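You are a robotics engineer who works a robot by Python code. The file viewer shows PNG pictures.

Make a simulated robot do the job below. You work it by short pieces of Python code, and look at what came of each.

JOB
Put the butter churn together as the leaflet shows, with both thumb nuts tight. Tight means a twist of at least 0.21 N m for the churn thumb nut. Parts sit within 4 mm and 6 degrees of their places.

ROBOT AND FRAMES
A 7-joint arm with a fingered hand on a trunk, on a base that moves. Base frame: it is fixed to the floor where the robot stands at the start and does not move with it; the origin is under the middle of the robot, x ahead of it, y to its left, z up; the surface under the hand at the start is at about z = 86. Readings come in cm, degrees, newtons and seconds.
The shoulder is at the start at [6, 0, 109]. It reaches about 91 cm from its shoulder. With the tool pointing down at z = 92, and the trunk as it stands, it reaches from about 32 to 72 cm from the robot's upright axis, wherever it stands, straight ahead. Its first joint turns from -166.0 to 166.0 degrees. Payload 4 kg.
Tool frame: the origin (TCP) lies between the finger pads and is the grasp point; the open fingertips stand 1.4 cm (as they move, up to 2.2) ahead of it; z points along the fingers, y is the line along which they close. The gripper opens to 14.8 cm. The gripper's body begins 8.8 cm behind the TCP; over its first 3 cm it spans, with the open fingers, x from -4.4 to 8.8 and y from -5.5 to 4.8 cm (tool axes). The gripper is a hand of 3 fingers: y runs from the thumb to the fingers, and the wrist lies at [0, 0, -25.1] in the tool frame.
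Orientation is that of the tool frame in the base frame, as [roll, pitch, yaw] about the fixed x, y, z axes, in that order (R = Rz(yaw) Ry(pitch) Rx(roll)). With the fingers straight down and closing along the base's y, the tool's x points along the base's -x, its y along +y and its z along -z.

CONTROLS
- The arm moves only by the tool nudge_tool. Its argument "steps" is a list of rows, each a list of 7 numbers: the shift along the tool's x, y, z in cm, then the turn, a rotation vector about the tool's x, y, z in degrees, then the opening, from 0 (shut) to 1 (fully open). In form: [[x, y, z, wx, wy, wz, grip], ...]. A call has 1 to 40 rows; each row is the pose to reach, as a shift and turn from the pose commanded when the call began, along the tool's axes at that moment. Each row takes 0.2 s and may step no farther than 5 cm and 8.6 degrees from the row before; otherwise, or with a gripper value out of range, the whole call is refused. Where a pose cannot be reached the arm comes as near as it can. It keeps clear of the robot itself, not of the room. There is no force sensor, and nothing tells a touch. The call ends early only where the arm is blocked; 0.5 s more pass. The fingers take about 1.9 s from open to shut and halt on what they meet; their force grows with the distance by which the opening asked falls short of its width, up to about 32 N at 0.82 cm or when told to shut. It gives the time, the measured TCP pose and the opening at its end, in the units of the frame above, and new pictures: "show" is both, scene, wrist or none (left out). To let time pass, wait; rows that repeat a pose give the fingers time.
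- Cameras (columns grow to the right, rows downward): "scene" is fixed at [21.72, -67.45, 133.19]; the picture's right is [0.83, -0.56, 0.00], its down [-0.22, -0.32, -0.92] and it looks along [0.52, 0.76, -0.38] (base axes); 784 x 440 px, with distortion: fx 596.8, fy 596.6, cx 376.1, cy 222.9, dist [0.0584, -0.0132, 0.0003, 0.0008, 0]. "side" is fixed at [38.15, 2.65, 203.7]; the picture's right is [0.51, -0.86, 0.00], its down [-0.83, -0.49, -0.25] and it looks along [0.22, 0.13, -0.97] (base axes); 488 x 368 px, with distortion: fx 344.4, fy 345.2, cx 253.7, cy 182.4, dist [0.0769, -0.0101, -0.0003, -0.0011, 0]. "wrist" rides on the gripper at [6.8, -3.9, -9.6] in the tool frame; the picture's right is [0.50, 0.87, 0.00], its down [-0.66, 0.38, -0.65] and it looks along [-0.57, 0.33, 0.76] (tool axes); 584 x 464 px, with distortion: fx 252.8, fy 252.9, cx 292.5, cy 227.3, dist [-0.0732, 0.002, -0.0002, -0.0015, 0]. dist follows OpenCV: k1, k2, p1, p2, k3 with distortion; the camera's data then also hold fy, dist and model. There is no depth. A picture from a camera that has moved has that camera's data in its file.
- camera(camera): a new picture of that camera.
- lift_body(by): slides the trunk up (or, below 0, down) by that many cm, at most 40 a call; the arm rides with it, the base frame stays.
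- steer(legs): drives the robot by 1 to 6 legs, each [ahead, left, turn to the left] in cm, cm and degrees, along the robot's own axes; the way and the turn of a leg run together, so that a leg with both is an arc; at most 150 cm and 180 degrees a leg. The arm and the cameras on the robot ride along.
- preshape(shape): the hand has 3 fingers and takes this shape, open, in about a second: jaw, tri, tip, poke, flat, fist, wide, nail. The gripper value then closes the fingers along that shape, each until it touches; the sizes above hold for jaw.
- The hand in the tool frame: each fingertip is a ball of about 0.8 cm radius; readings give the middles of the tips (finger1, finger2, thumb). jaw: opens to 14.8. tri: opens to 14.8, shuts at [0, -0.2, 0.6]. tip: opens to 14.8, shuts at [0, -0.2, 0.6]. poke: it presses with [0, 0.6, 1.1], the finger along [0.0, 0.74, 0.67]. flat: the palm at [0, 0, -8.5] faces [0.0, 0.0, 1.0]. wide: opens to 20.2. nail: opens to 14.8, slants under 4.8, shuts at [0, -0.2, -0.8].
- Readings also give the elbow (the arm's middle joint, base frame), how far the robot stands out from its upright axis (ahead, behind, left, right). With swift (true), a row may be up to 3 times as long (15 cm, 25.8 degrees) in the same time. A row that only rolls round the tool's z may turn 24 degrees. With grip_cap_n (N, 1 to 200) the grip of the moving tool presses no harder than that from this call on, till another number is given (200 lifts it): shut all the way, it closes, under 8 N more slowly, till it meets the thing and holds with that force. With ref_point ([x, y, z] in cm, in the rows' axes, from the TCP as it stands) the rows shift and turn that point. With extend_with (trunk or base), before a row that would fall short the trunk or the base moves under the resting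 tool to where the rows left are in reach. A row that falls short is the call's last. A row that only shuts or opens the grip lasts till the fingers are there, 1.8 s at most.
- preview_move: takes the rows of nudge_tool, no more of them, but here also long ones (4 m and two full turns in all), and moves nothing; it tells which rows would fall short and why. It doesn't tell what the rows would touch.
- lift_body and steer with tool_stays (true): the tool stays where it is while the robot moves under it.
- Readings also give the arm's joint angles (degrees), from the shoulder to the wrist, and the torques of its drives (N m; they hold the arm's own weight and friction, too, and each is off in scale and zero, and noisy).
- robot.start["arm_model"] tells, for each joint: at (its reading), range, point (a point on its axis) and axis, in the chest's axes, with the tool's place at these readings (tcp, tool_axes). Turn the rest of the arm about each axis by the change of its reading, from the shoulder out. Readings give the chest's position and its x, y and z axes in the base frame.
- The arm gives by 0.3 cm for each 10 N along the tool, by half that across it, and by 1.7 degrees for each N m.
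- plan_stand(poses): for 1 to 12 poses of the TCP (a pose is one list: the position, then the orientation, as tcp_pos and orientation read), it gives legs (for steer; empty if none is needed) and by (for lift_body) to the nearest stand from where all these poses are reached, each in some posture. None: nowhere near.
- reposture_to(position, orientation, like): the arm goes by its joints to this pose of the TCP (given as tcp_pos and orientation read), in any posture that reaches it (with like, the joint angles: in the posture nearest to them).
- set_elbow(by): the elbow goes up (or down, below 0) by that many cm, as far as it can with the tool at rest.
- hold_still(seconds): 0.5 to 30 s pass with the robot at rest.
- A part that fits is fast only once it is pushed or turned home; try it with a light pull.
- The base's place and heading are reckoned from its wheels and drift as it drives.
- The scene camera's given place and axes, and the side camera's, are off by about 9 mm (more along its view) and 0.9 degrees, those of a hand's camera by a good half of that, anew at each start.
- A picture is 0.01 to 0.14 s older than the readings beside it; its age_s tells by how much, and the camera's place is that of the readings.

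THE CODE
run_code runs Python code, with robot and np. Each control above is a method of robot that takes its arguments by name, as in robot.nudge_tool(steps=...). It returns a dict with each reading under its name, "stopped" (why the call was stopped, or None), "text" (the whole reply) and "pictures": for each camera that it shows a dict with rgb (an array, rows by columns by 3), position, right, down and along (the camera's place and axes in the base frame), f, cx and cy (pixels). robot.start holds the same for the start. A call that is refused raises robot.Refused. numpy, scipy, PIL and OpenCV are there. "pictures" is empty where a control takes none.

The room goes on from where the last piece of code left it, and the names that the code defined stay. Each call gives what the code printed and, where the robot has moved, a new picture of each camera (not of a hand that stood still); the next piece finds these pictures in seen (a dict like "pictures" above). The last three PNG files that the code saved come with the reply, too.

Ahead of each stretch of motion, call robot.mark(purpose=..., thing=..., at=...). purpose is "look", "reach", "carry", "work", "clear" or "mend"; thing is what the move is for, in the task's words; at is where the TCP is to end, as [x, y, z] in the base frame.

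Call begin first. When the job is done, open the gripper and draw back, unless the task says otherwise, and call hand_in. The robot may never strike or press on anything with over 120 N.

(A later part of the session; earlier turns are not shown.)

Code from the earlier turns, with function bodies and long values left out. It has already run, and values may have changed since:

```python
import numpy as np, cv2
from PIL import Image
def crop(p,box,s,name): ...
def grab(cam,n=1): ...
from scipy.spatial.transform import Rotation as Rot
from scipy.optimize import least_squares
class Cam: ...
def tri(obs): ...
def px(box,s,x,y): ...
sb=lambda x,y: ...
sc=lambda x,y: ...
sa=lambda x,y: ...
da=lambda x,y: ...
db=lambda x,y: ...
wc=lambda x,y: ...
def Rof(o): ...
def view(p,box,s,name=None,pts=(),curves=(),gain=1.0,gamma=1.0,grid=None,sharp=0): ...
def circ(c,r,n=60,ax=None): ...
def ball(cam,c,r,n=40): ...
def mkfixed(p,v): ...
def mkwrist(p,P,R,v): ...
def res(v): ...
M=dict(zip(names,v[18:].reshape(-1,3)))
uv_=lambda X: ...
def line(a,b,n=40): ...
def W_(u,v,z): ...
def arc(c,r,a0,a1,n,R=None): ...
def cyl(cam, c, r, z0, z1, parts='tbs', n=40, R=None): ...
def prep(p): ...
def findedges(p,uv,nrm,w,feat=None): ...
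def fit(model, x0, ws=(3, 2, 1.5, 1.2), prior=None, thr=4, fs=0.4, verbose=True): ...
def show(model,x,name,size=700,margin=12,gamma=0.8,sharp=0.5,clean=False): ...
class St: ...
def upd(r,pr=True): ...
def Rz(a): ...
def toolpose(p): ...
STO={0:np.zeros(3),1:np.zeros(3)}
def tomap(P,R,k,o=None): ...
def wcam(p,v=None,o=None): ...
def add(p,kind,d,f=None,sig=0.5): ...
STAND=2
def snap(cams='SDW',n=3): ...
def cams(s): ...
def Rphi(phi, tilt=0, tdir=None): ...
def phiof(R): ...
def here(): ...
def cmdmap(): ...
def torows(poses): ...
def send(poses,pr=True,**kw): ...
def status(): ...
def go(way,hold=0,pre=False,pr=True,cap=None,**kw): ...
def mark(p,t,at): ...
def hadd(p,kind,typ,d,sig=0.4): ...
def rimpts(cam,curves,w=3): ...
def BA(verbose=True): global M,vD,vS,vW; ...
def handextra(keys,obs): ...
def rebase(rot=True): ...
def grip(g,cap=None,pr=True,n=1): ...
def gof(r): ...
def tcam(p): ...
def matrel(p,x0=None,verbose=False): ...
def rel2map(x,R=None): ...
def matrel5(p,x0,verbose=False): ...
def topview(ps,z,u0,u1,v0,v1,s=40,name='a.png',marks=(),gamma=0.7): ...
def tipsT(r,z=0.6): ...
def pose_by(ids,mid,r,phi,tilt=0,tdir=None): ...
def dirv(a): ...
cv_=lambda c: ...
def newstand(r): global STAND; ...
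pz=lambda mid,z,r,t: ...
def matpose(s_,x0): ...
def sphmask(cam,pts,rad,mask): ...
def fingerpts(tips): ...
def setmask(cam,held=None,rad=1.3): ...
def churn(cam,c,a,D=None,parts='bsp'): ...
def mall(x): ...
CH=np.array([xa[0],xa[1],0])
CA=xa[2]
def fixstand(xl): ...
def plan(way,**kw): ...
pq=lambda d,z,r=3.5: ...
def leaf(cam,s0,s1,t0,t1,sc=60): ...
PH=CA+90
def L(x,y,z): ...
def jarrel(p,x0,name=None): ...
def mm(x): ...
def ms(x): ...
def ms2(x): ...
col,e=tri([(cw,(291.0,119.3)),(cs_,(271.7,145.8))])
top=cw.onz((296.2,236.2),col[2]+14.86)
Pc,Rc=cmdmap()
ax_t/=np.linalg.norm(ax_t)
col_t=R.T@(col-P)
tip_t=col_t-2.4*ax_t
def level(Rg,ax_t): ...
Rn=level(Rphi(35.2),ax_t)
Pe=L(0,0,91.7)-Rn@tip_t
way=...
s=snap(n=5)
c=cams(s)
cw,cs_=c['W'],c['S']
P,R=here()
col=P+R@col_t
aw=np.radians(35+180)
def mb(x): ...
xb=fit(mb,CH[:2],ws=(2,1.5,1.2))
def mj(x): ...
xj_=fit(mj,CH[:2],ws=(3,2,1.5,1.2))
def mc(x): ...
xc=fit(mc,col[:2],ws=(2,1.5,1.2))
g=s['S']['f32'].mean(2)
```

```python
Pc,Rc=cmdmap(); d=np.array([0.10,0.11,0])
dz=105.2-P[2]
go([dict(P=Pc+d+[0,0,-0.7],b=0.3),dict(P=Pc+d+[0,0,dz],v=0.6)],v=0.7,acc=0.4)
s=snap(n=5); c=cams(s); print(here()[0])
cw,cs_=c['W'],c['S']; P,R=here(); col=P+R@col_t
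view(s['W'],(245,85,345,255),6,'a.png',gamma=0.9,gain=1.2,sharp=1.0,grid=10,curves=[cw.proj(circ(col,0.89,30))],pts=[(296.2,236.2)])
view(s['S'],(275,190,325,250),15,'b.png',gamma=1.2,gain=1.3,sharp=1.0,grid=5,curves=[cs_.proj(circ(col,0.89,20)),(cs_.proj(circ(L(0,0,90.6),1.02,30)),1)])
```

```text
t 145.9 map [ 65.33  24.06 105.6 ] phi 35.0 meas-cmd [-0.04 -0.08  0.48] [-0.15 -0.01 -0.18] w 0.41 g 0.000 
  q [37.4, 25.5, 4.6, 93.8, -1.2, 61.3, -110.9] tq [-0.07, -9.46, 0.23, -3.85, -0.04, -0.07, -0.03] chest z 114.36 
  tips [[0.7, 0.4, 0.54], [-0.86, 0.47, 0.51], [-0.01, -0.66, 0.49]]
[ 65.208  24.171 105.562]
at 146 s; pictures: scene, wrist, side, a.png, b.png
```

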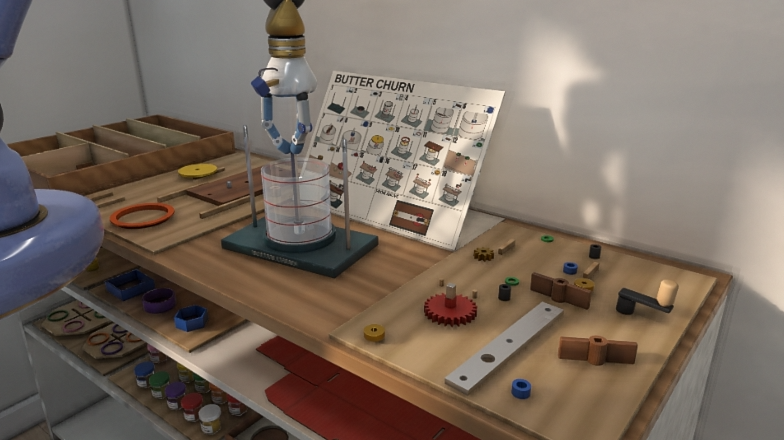

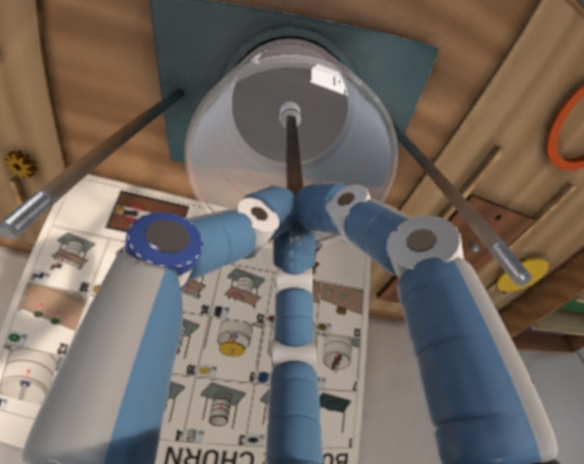

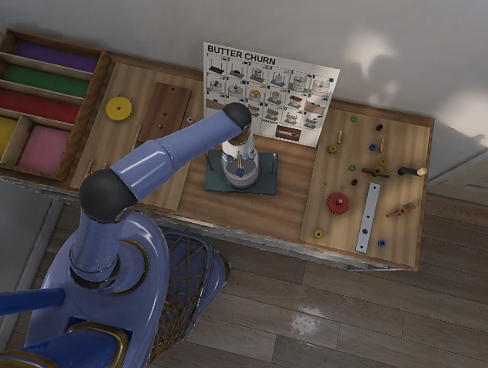

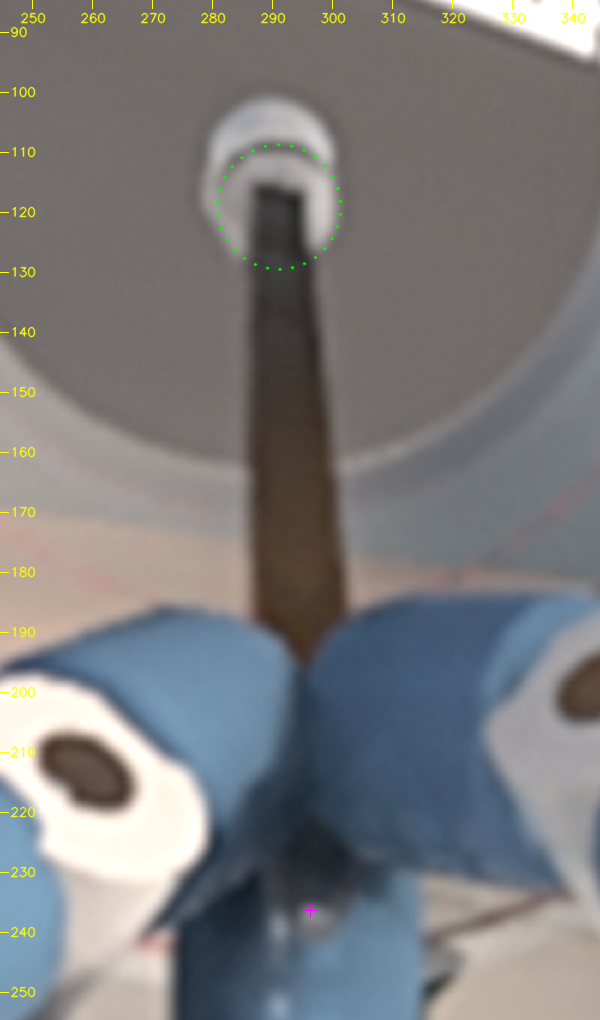

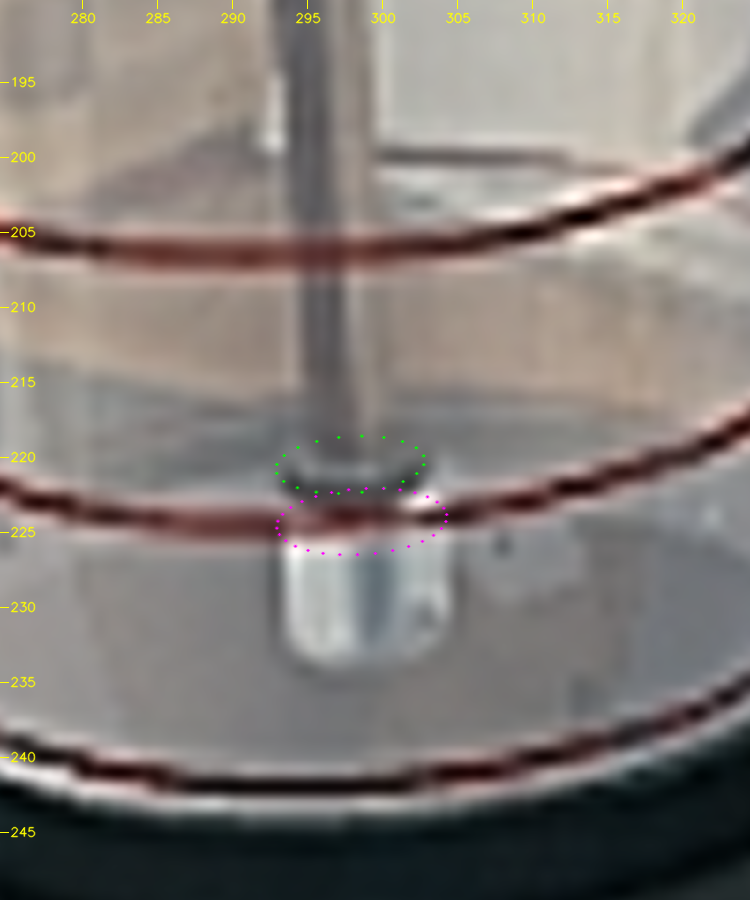

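```python
Pc,Rc=cmdmap()
mark('clear','shaft',Pc+[0,0,6.5])
send([(Pc+[0,0,0.3],Rc,0.08),(Pc+[0,0,0.3],Rc,0.2),(Pc+[0,0,0.4],Rc,0.3)],pr=False)
go([dict(P=Pc+[0,0,6.5],g=gof(3.6),R=Rphi(PH))],v=2.5,acc=0.9)
s=snap(n=6); c=cams(s); print(here()[0])
cw,cs_=c['W'],c['S']
view(s['W'],(252,85,332,205),8,'a.png',gamma=0.8,gain=1.2,sharp=1.0,grid=10,curves=[cw.proj(line(L(0,0,91.3),L(0,0,106.2),8))])
view(s['S'],(260,130,335,250),8,'b.png',gamma=1.2,gain=1.3,sharp=1.0,grid=10,curves=[cs_.proj(line(L(0,0,91.3),L(0,0,106.2),8))])
```

```text
t 149.2 map [ 65.35  24.12 111.77] phi 26.7 meas-cmd [-0.02 -0.02  0.15] [-0.   -0.    0.05] w 5.44 g 0.378 
  q [35.8, 21.7, 3.1, 88.2, -1.1, 70.2, -102.5] tq [0.0, -12.63, 0.3, -6.87, 0.02, 0.01, -0.07] chest z 114.33 
  tips [[3.15, 1.85, 0.58], [-3.06, 1.8, 0.63], [-0.06, -3.6, 0.63]]
[ 65.217  24.223 111.75 ]
at 149 s; pictures: scene, wrist, side, a.png, b.png
```

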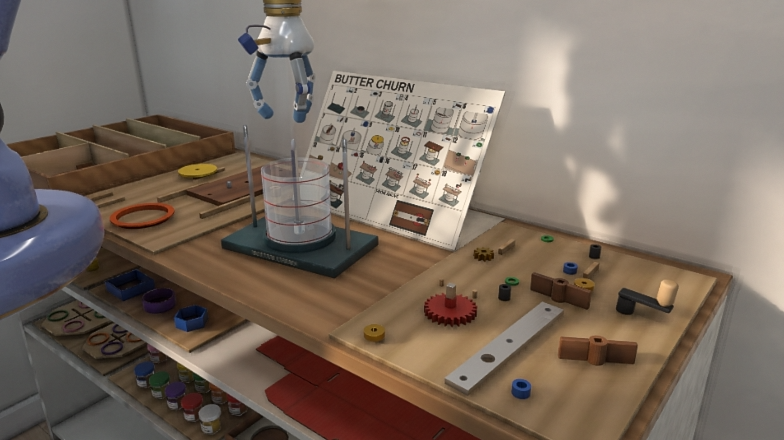

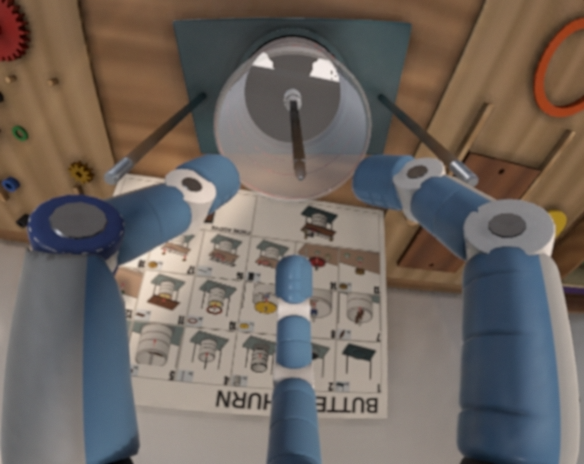

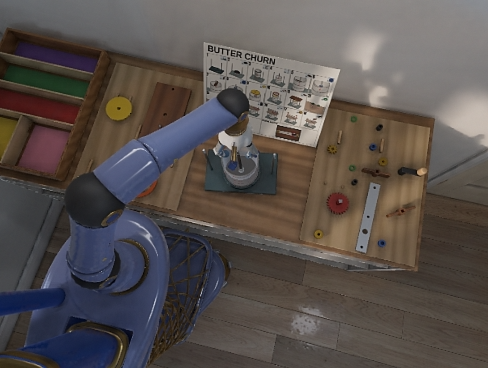

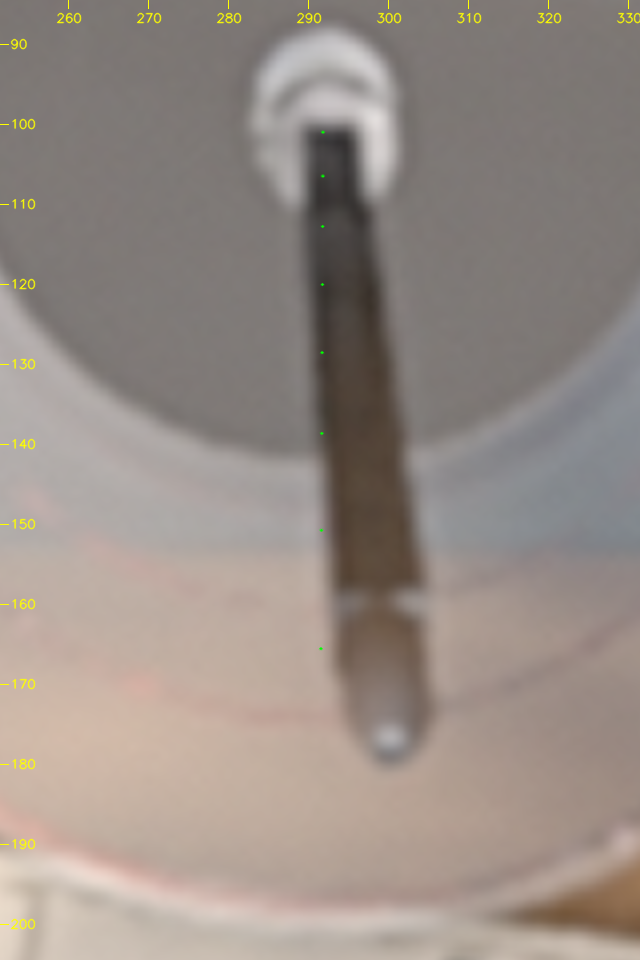

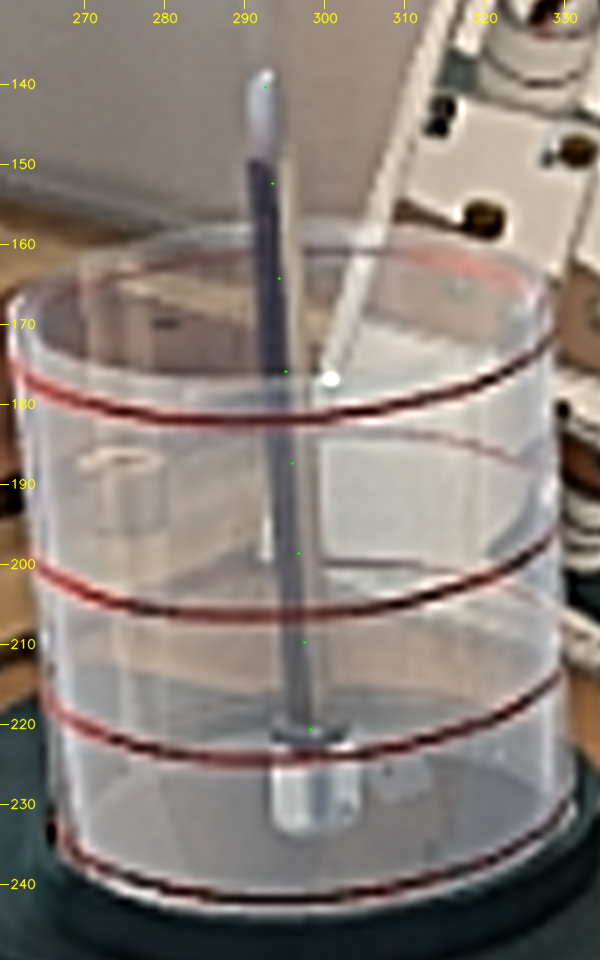

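```python
top,e=tri([(cw,(300.2,177.0)),(cs_,(292.7,138.4))]); print('top',top,e,'local',Rz(-CA)@(top-CH))
sh,e=tri([(cw,(299.0,164.0)),(cs_,(293.6,149.3))]); print('sh',sh,e)
M['shaft_in']=top
cd=c['D']
tiles=[]
for k in('padA','padB','blueA','blueB'):
    q=cs_.proj(M[k]); tiles.append(view(s['S'],(q[0]-45,q[1]-25,q[0]+45,q[1]+35),10,gamma=0.8,sharp=0.7,grid=10))
Image.fromarray(np.vstack([np.hstack(tiles[:2]),np.hstack(tiles[2:])])).save('a.png')
topview([cd,cs_],89.8,50,100,-62,-25,s=20,name='b.png')
for k in('padA','padB','blueA','blueB'): print(k,uv_(M[k]))
```

```text
top [ 65.667  24.876 106.316] [array([-0.,  0.]), array([-0.,  0.])] local [ -0.53    0.704 106.316]
sh [ 65.76   24.894 104.383] [array([ 0.1, -0.1]), array([ 0.3, -0.1])]
padA (68.0, -50.9)
padB (79.6, -41.1)
blueA (56.3, -46.6)
blueB (88.8, -39.0)
at 149 s; pictures: a.png, b.png
```

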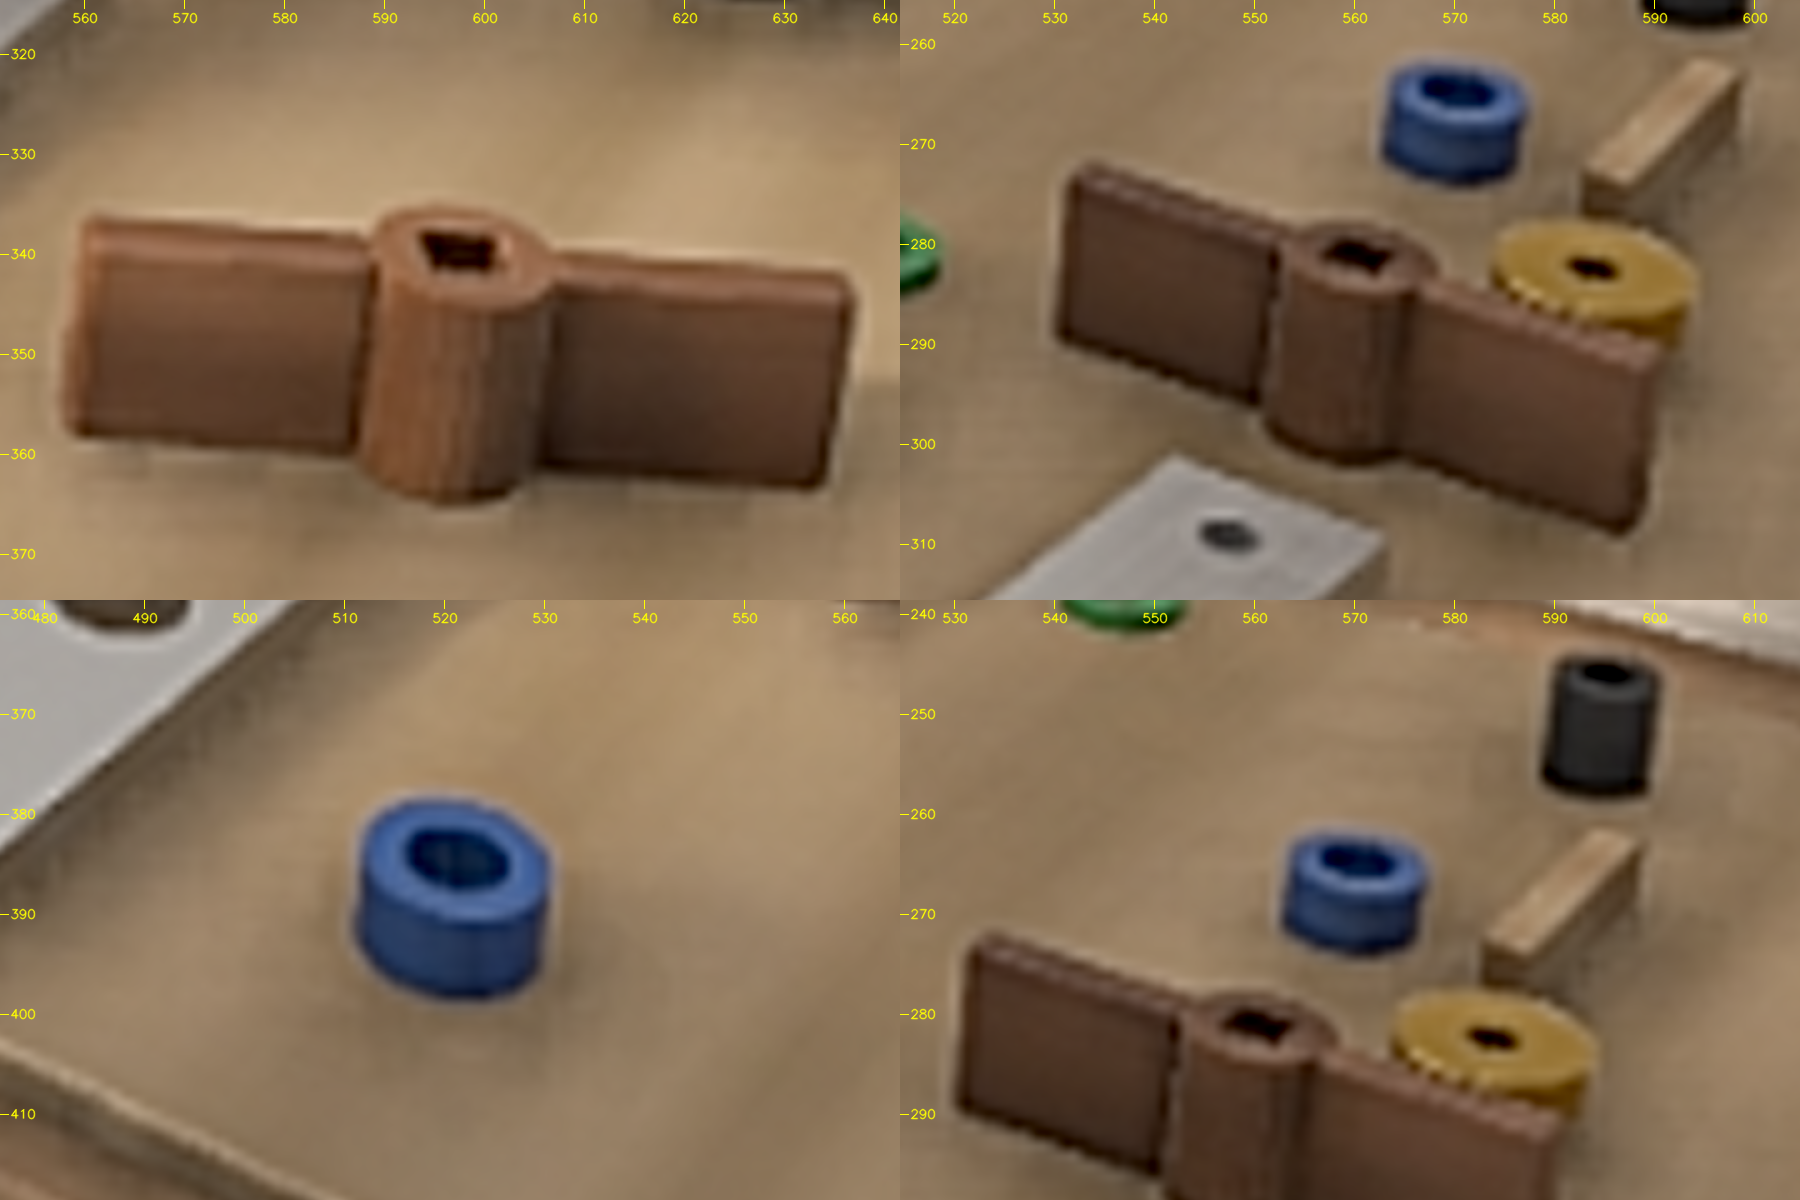

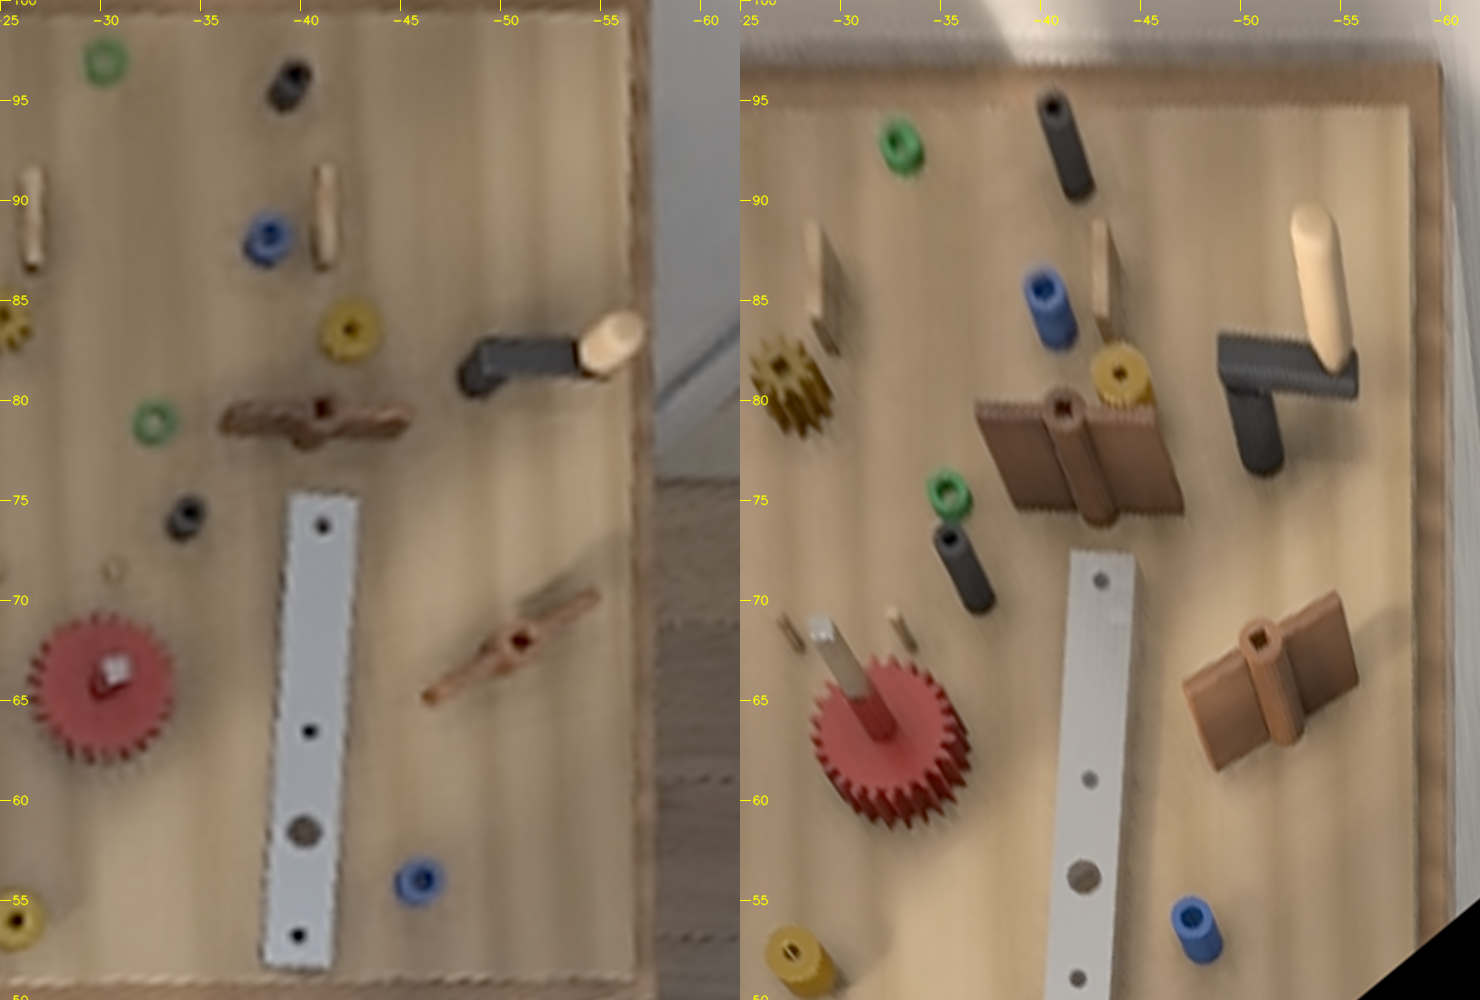

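```python
mark('reach','paddle',M['padA'])
r=robot.steer(legs=[[0,-53,0]]); upd(r); newstand(r)
s=snap(n=5); rebase(); c=cams(s); print(here()[0], uv_(here()[0]))
```

```text
t 152.7 tcp [81.26, -25.97, 111.71] [179.8, -0.1, 176.7] w 5.45 stop None 
  q [35.8, 21.6, 3.1, 88.3, -1.1, 70.3, -102.6] tq [-0.48, -13.04, 0.45, -6.84, 0.06, 0.03, -0.06] base [29.99, -13.71, 16.9] chest [30.15, -14.08, 114.37]
[ 80.547 -27.054 111.755] (69.2, -49.3)
at 153 s; pictures: scene, wrist, side
```

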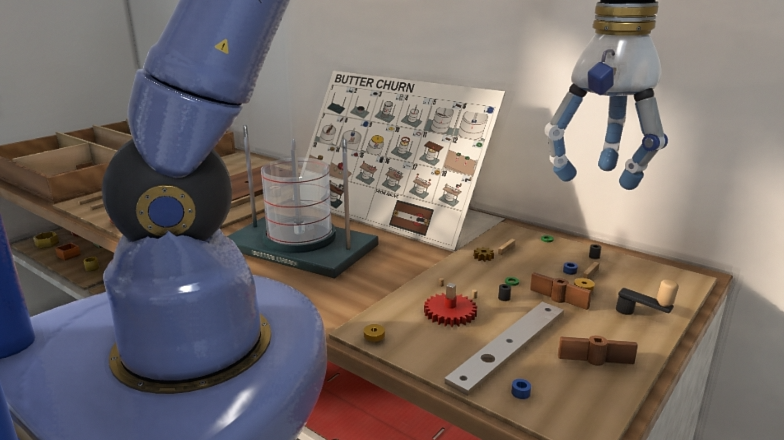

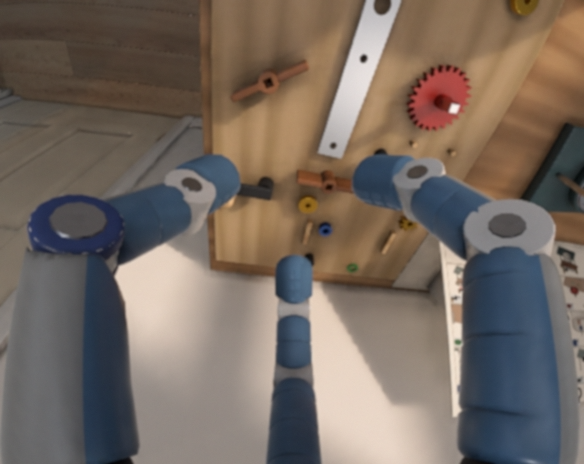

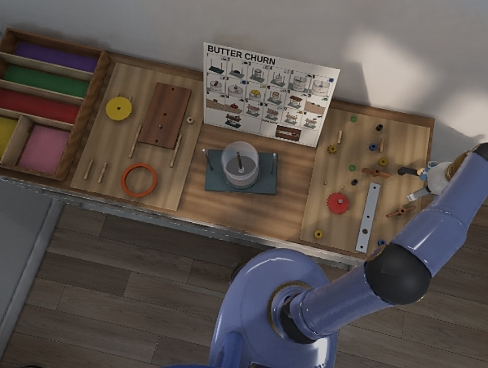

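```python
def blob(p,uv,r=5,dark=True,it=4):
    g=p['f32'].mean(2); uv=np.array(uv,float); yy,xx=np.mgrid[:g.shape[0],:g.shape[1]]
    for _ in range(it):
        d=np.hypot(xx-uv[0],yy-uv[1]); m=d<r; bg=np.median(g[(d>=r)&(d<r+1.5)])
        w=(bg-g[m]) if dark else (g[m]-bg); w=np.clip(w-0.25*w.max(),0,None)
        uv=np.array([(w*xx[m]).sum(),(w*yy[m]).sum()])/w.sum()
    return uv
cw=c['W']
obs={'br_h3':blob(s['W'],(333,146),5),'br_h2':blob(s['W'],(364,58),6),'br_h1':blob(s['W'],(383,5),10),'padA':blob(s['W'],(268,83),6),'redtop':blob(s['W'],(455,109),7,False),'nutB':blob(s['W'],(308,205),4),'blueB':blob(s['W'],(325,229),4)}
for k,uv in obs.items(): print(k,np.round(uv,1),np.round(cw.onz(uv,M[k][2])-M[k],2))
ks=['br_h3','br_h2','padA','redtop','nutB']
def res(o): 
    cm=wcam(s['W'],o=o); return np.concatenate([cm.proj(M[k])-obs[k] for k in ks]+[[(o[2]-STO[STAND-1][2])/0.3]])
o=least_squares(res,STO[STAND]); print(STO[STAND],o.x,np.round(o.fun,1))
```

```text
br_h3 [332.8 145.2] [ 0.51 -1.15  0.  ]
br_h2 [363.2  58.1] [ 0.53 -1.12  0.  ]
br_h1 [381.9   5.9] [ 0.65 -1.05  0.  ]
padA [268.   81.9] [ 0.46 -1.23  0.  ]
redtop [453.9 108.3] [ 0.49 -1.12  0.  ]
nutB [307.6 205.2] [ 0.49 -1.14  0.  ]
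blueB [325.3 230.7] [ 0.58 -1.13  0.  ]
[-0.661 -0.87  -0.274] [-1.159  0.257 -0.234] [-0.  -0.1 -0.  -0.5  0.5  0.6 -0.3 -0.  -0.2 -0.1  0.1]
at 153 s; pictures: none, as the robot has not moved
```

```python
STO[STAND]=o.x; c=cams(s); cw=c['W']; cs_=c['S']
PD=dict(r=1.05,h=3.0,l=4.4,t=0.25,q=0.42)
def paddle(cam,ctr,a,R=None,parts='hbq',D=None):
    # ctr: middle of the hub's top; a: blade azimuth
    D=D or PD; R=(np.eye(3) if R is None else R)@Rz(a); ctr=np.array(ctr,float); Lp=lambda x,y,z:ctr+R@np.array([x,y,z]); o=[]
    d=(cam.pos-ctr)@R
    if 'h' in parts:
        for a0 in (0.45,np.pi+0.45): o.append(arc(ctr,D['r'],a0,a0+np.pi-0.9,14,R))
    if 'b' in parts:
        for sx in(-1,1):
            for sy in(-1,1):
                z=-D['h'] if d[1]*sy>D['t'] else 0
                o.append(line(Lp(sx*1.6,sy*D['t'],z),Lp(sx*(D['l']-0.3),sy*D['t'],z),10))
            if abs(d[1])>4: o.append(line(Lp(sx*D['l'],0,-0.4),Lp(sx*D['l'],0,-D['h']+0.4),6))
    if 'q' in parts:
        q=D['q']
        for k in range(4):
            Q=Rz(90*k); o.append(line(ctr+R@Q@[q,-0.6*q,0],ctr+R@Q@[q,0.6*q,0],4))
    return o
def mp(x):
    D=dict(r=x[4],h=x[2]-86.76,l=x[5],t=x[6],q=x[7])
    return [(cm,k) for cm in (cw,cs_) for k in paddle(cm,x[:3],x[3],D=D)]
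xp=fit(mp,[*M['padA'],-42.5,1.05,4.4,0.25,0.42],ws=(2.5,2,1.5,1.2)); show(mp,xp,'a.png',800)
```

```text
fit [ 79.977 -28.989  89.745 -42.711   1.109   4.575   0.255   0.436] sd [0.015 0.012 0.014 0.236 0.012 0.022 0.015 0.014] med 0.22 n 169 / 192
at 153 s; pictures: a.png
```

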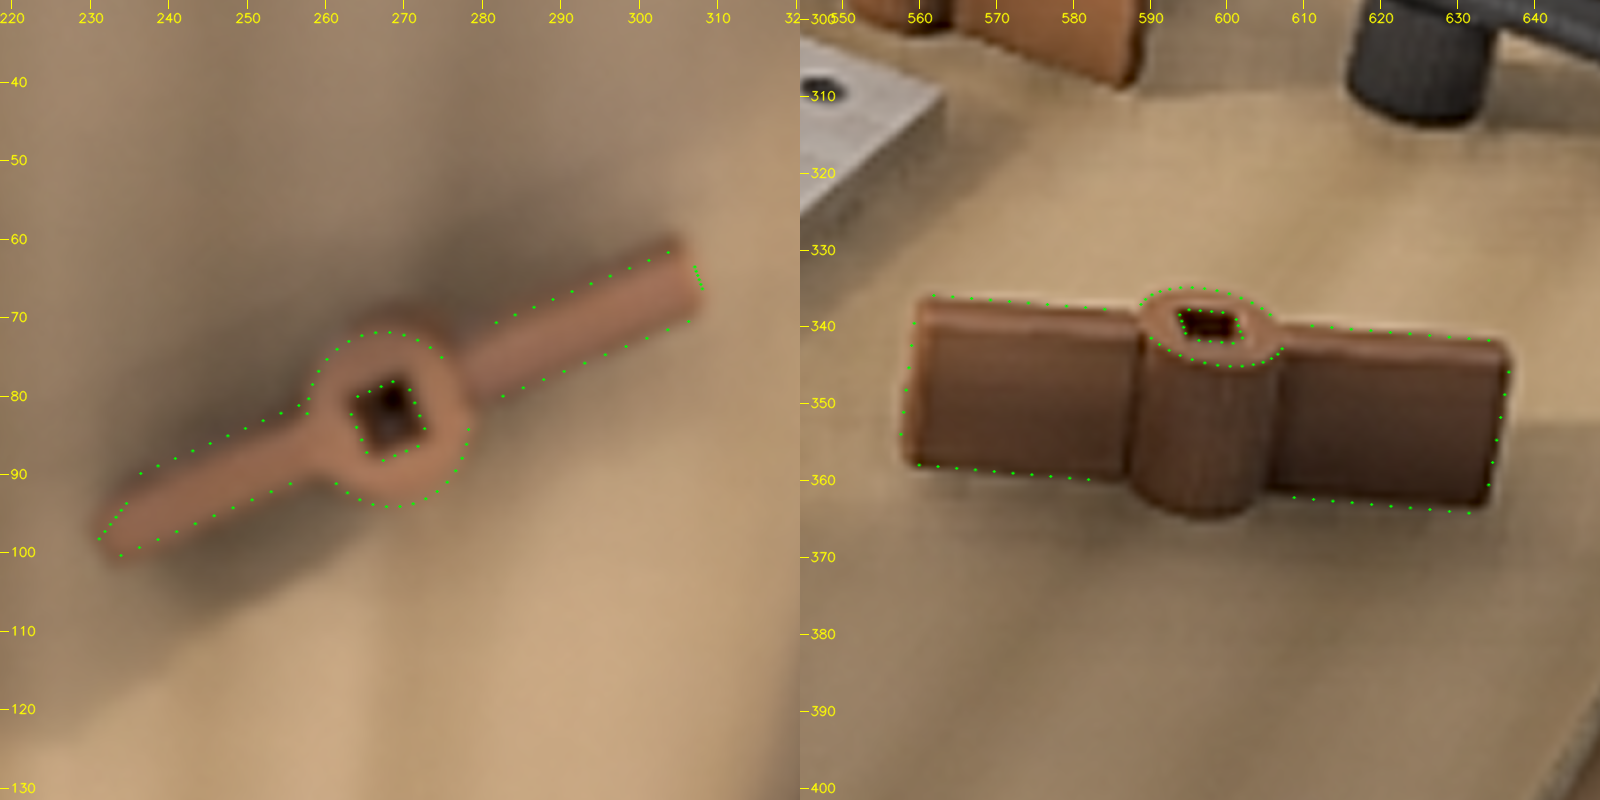

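```python
PD.update(r=1.1,l=4.55,t=0.255,q=0.43)
tg=np.array([xp[0],xp[1],89.55]); Rg=Rphi(xp[3]+90)
mark('reach','paddle',tg)
go([dict(P=tg+[0,0,5],R=Rg,g=gof(3.3),b=2),dict(P=tg,v=2,g=gof(3.1))],v=4,acc=1.0,pr=False)
grip(0,cap=10)
s=snap(n=4); c=cams(s); print(here()[0]); cw=c['W']
view(s['W'],(172,120,412,300),4,'a.png',gamma=0.8,sharp=0.6,grid=20,curves=[cw.proj(k) for k in paddle(cw,xp[:3],xp[3])])
```

```text
t 156.1 map [ 80.01 -28.84  89.55] phi 47.4 meas-cmd [0.03 0.15 0.  ] [-0.19  0.26  0.08] w 2.41 g 0.000 
  q [41.1, 41.5, 5.7, 99.2, -6.0, 39.8, -123.0] tq [-0.29, -15.75, 0.58, -5.17, -0.01, -0.05, -0.02] chest z 114.43 
  tips [[1.92, 1.11, 0.63], [-1.88, 1.12, 0.63], [0.0, -1.79, 0.63]]
[ 79.869 -28.645  89.528]
at 156 s; pictures: scene, wrist, side, a.png
```

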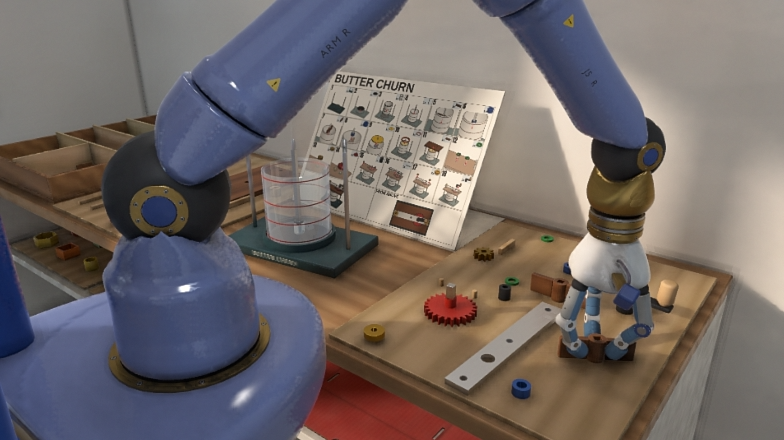

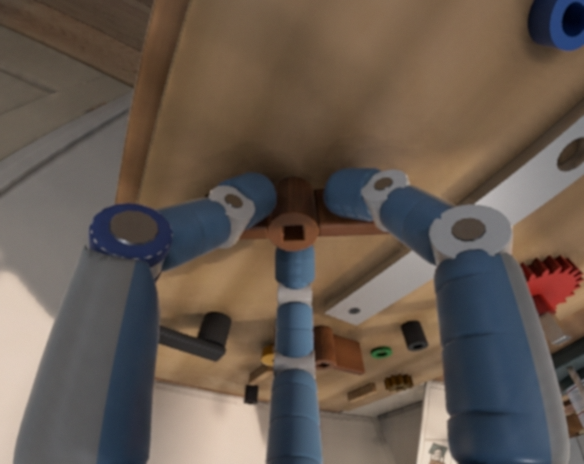

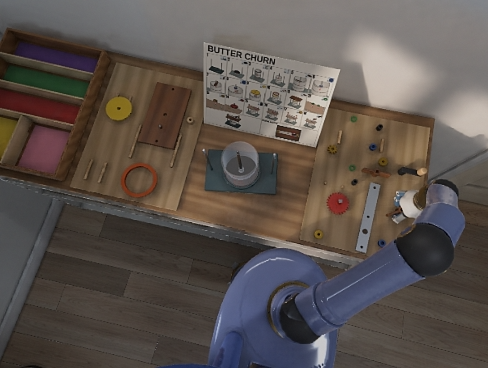

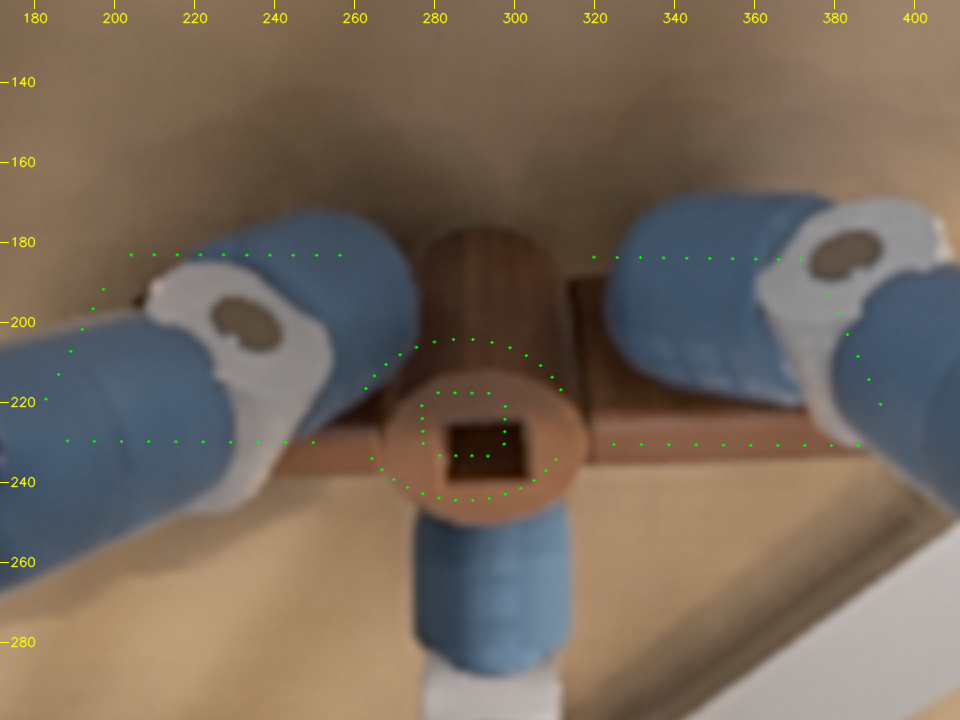

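```python
def padrel(p,x0,name=None):
    cam=tcam(p); mk=np.zeros(p['rgb'].shape[:2],np.uint8)
    sphmask(cam,fingerpts(p['tips'])@Rphi(0).T,1.05,mk); p['mask']=mk>0
    def mm(x):
        R=Rot.from_rotvec(np.radians([x[4],x[5],0])).as_matrix(); Q=R@Rz(x[3]); Lp=lambda a,b,c_:x[:3]+Q@np.array([a,b,c_])
        o=paddle(cam,x[:3],x[3],R,'hq'); d=(cam.pos-x[:3])@Q; sy=np.sign(d[1])
        for sx in(-1,1):
            for (yy,zz) in ((-sy,0),(sy,0),(sy,-3)): o.append(line(Lp(sx*1.3,yy*PD['t'],zz),Lp(sx*4.3,yy*PD['t'],zz),20))
        a=np.arctan2(d[1],d[0]); o.append(arc(Lp(0,0,-3),PD['r'],a-1,a+1,14,Q))
        return [(cam,k) for k in o]
    x=fit(mm,x0,ws=(5,3,2,1.5),prior=[1,1,0.5,10,4,4])
    if name: show(mm,x,name,900)
    return x
x0=padrel(s['W'],[0.35,0.1,0.22,92,0,0],'b.png')
Pc,Rc=cmdmap(); Rn=Rphi(PH-(x0[3]-90)); T=M['shaft_in']
Pe=np.array([T[0],T[1],T[2]+0.9+3.0])-rel2map(x0[:3],Rn)
mark('carry','paddle',L(0,0,100))
way=[dict(P=Pc+[0,0,7],b=4),dict(P=np.array([*(0.55*Pc[:2]+0.45*Pe[:2]),113.2]),R=Rn,b=8),dict(P=np.array([*Pe[:2],113.2]),b=2.5),dict(P=Pe)]
go(way,v=4,acc=0.9)
s=snap(n=5); c=cams(s); print(here()[0]); cw=c['W']
x1=padrel(s['W'],x0,'a.png')
```

```text
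fit [ 0.21  -0.07   0.221 92.441 -0.922 -0.786] sd [0.036 0.008 0.042 0.681 0.734 0.37 ] med 0.11 n 65 / 178
t 161.0 map [ 65.45  25.   110.01] phi 24.1 meas-cmd [0.   0.14 0.02] [-0.01 -0.1  -0.17] w 1.48 g 0.000 
  q [-15.6, 25.2, 24.8, 88.5, -11.1, 68.7, -25.3] tq [-0.47, -12.93, 1.53, -6.41, -0.05, -0.09, 0.0] chest z 114.43 
  tips [[1.31, 0.64, 0.61], [-1.69, 0.95, 0.54], [0.0, -1.25, 0.57]]
[ 65.468  24.967 109.943]
fit [-0.265 -0.115  0.894 94.435  3.849 -7.667] sd [0.078 0.025 0.08  0.927 1.153 0.717] med 0.14 n 27 / 178
at 161 s; pictures: scene, wrist, side, b.png, a.png
```

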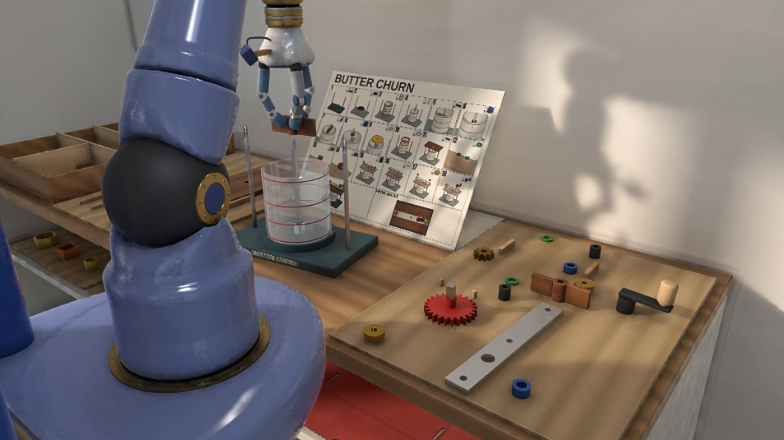

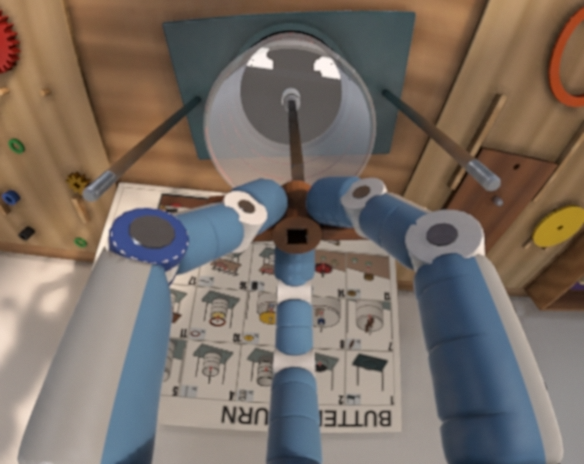

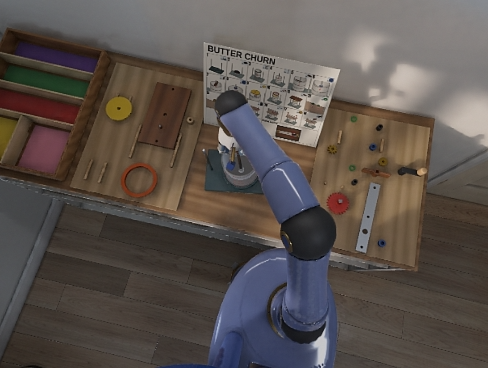

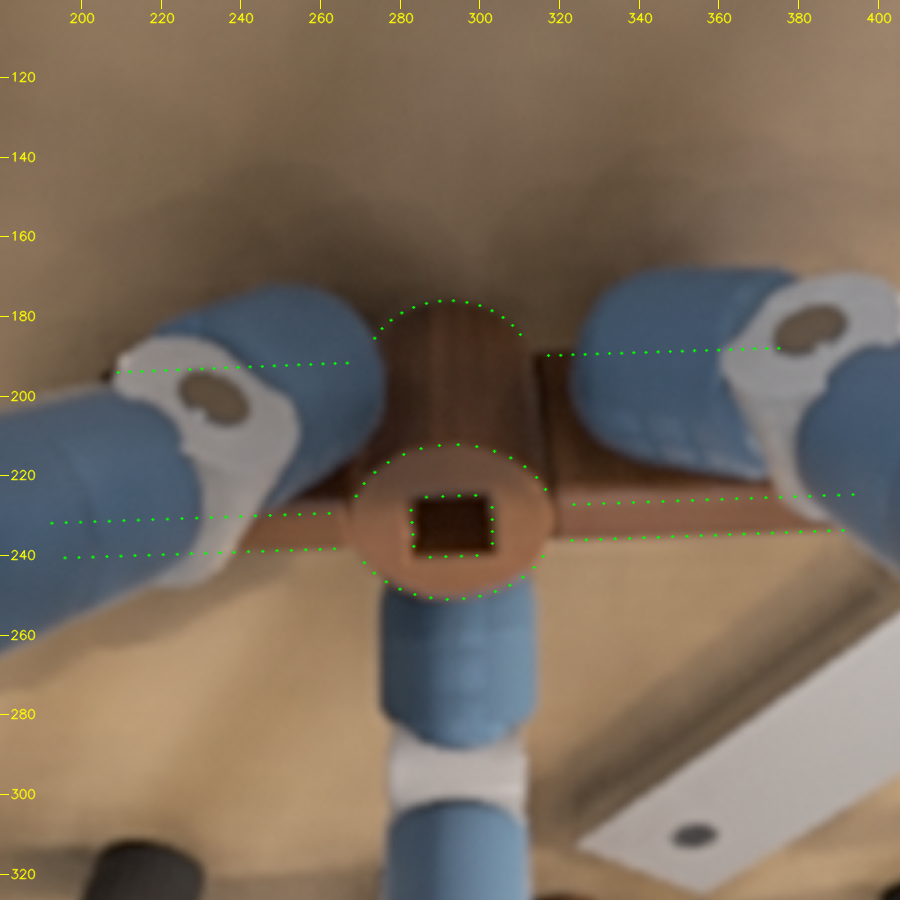

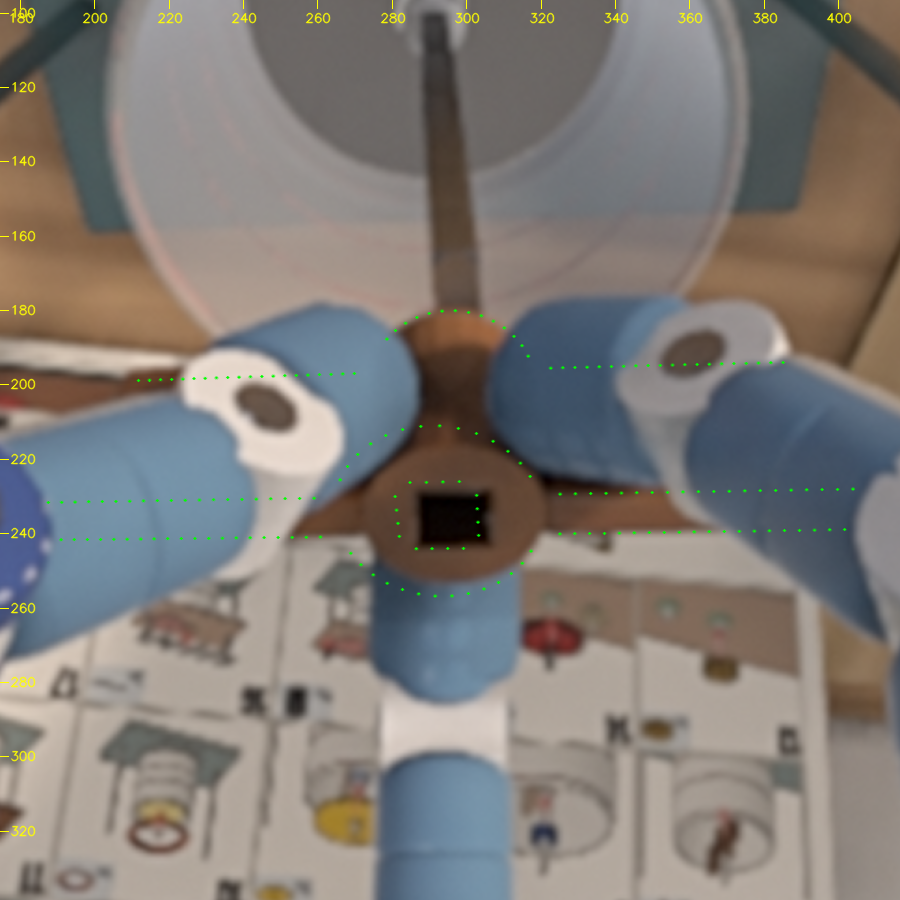

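```python
tc=tcam(s['W']); g0=tc.onz((296.8,235.8),0.1); print(g0)
x1=padrel(s['W'],[*g0,91,0,0],'a.png')
cs_=c['S']; P,R=here()
Rp=R@Rphi(0).T@Rot.from_rotvec(np.radians([x1[4],x1[5],0])).as_matrix(); ct=P+rel2map(x1[:3],R)
print('hub top',ct,'bottom',ct-3*Rp[:,2])
view(s['S'],(262,105,327,160),14,'b.png',gamma=0.8,sharp=0.8,grid=5,curves=[cs_.proj(k) for k in paddle(cs_,ct,x1[3],Rp)],pts=[cs_.proj(T),cs_.proj(ct-3*Rp[:,2])])
view(s['W'],(266,140,326,200),14,'c.png',gamma=0.8,sharp=0.8,grid=5,pts=[cw.proj(T),cw.proj(sh)])
```

```text
[0.49  0.095 0.1  ]
fit [-0.23  -0.112  0.865 94.883  4.217 -7.095] sd [0.083 0.024 0.083 0.91  1.091 0.771] med 0.16 n 27 / 178
hub top [ 65.304  24.771 110.808] bottom [ 65.55   25.121 107.838]
at 161 s; pictures: a.png, b.png, c.png
```

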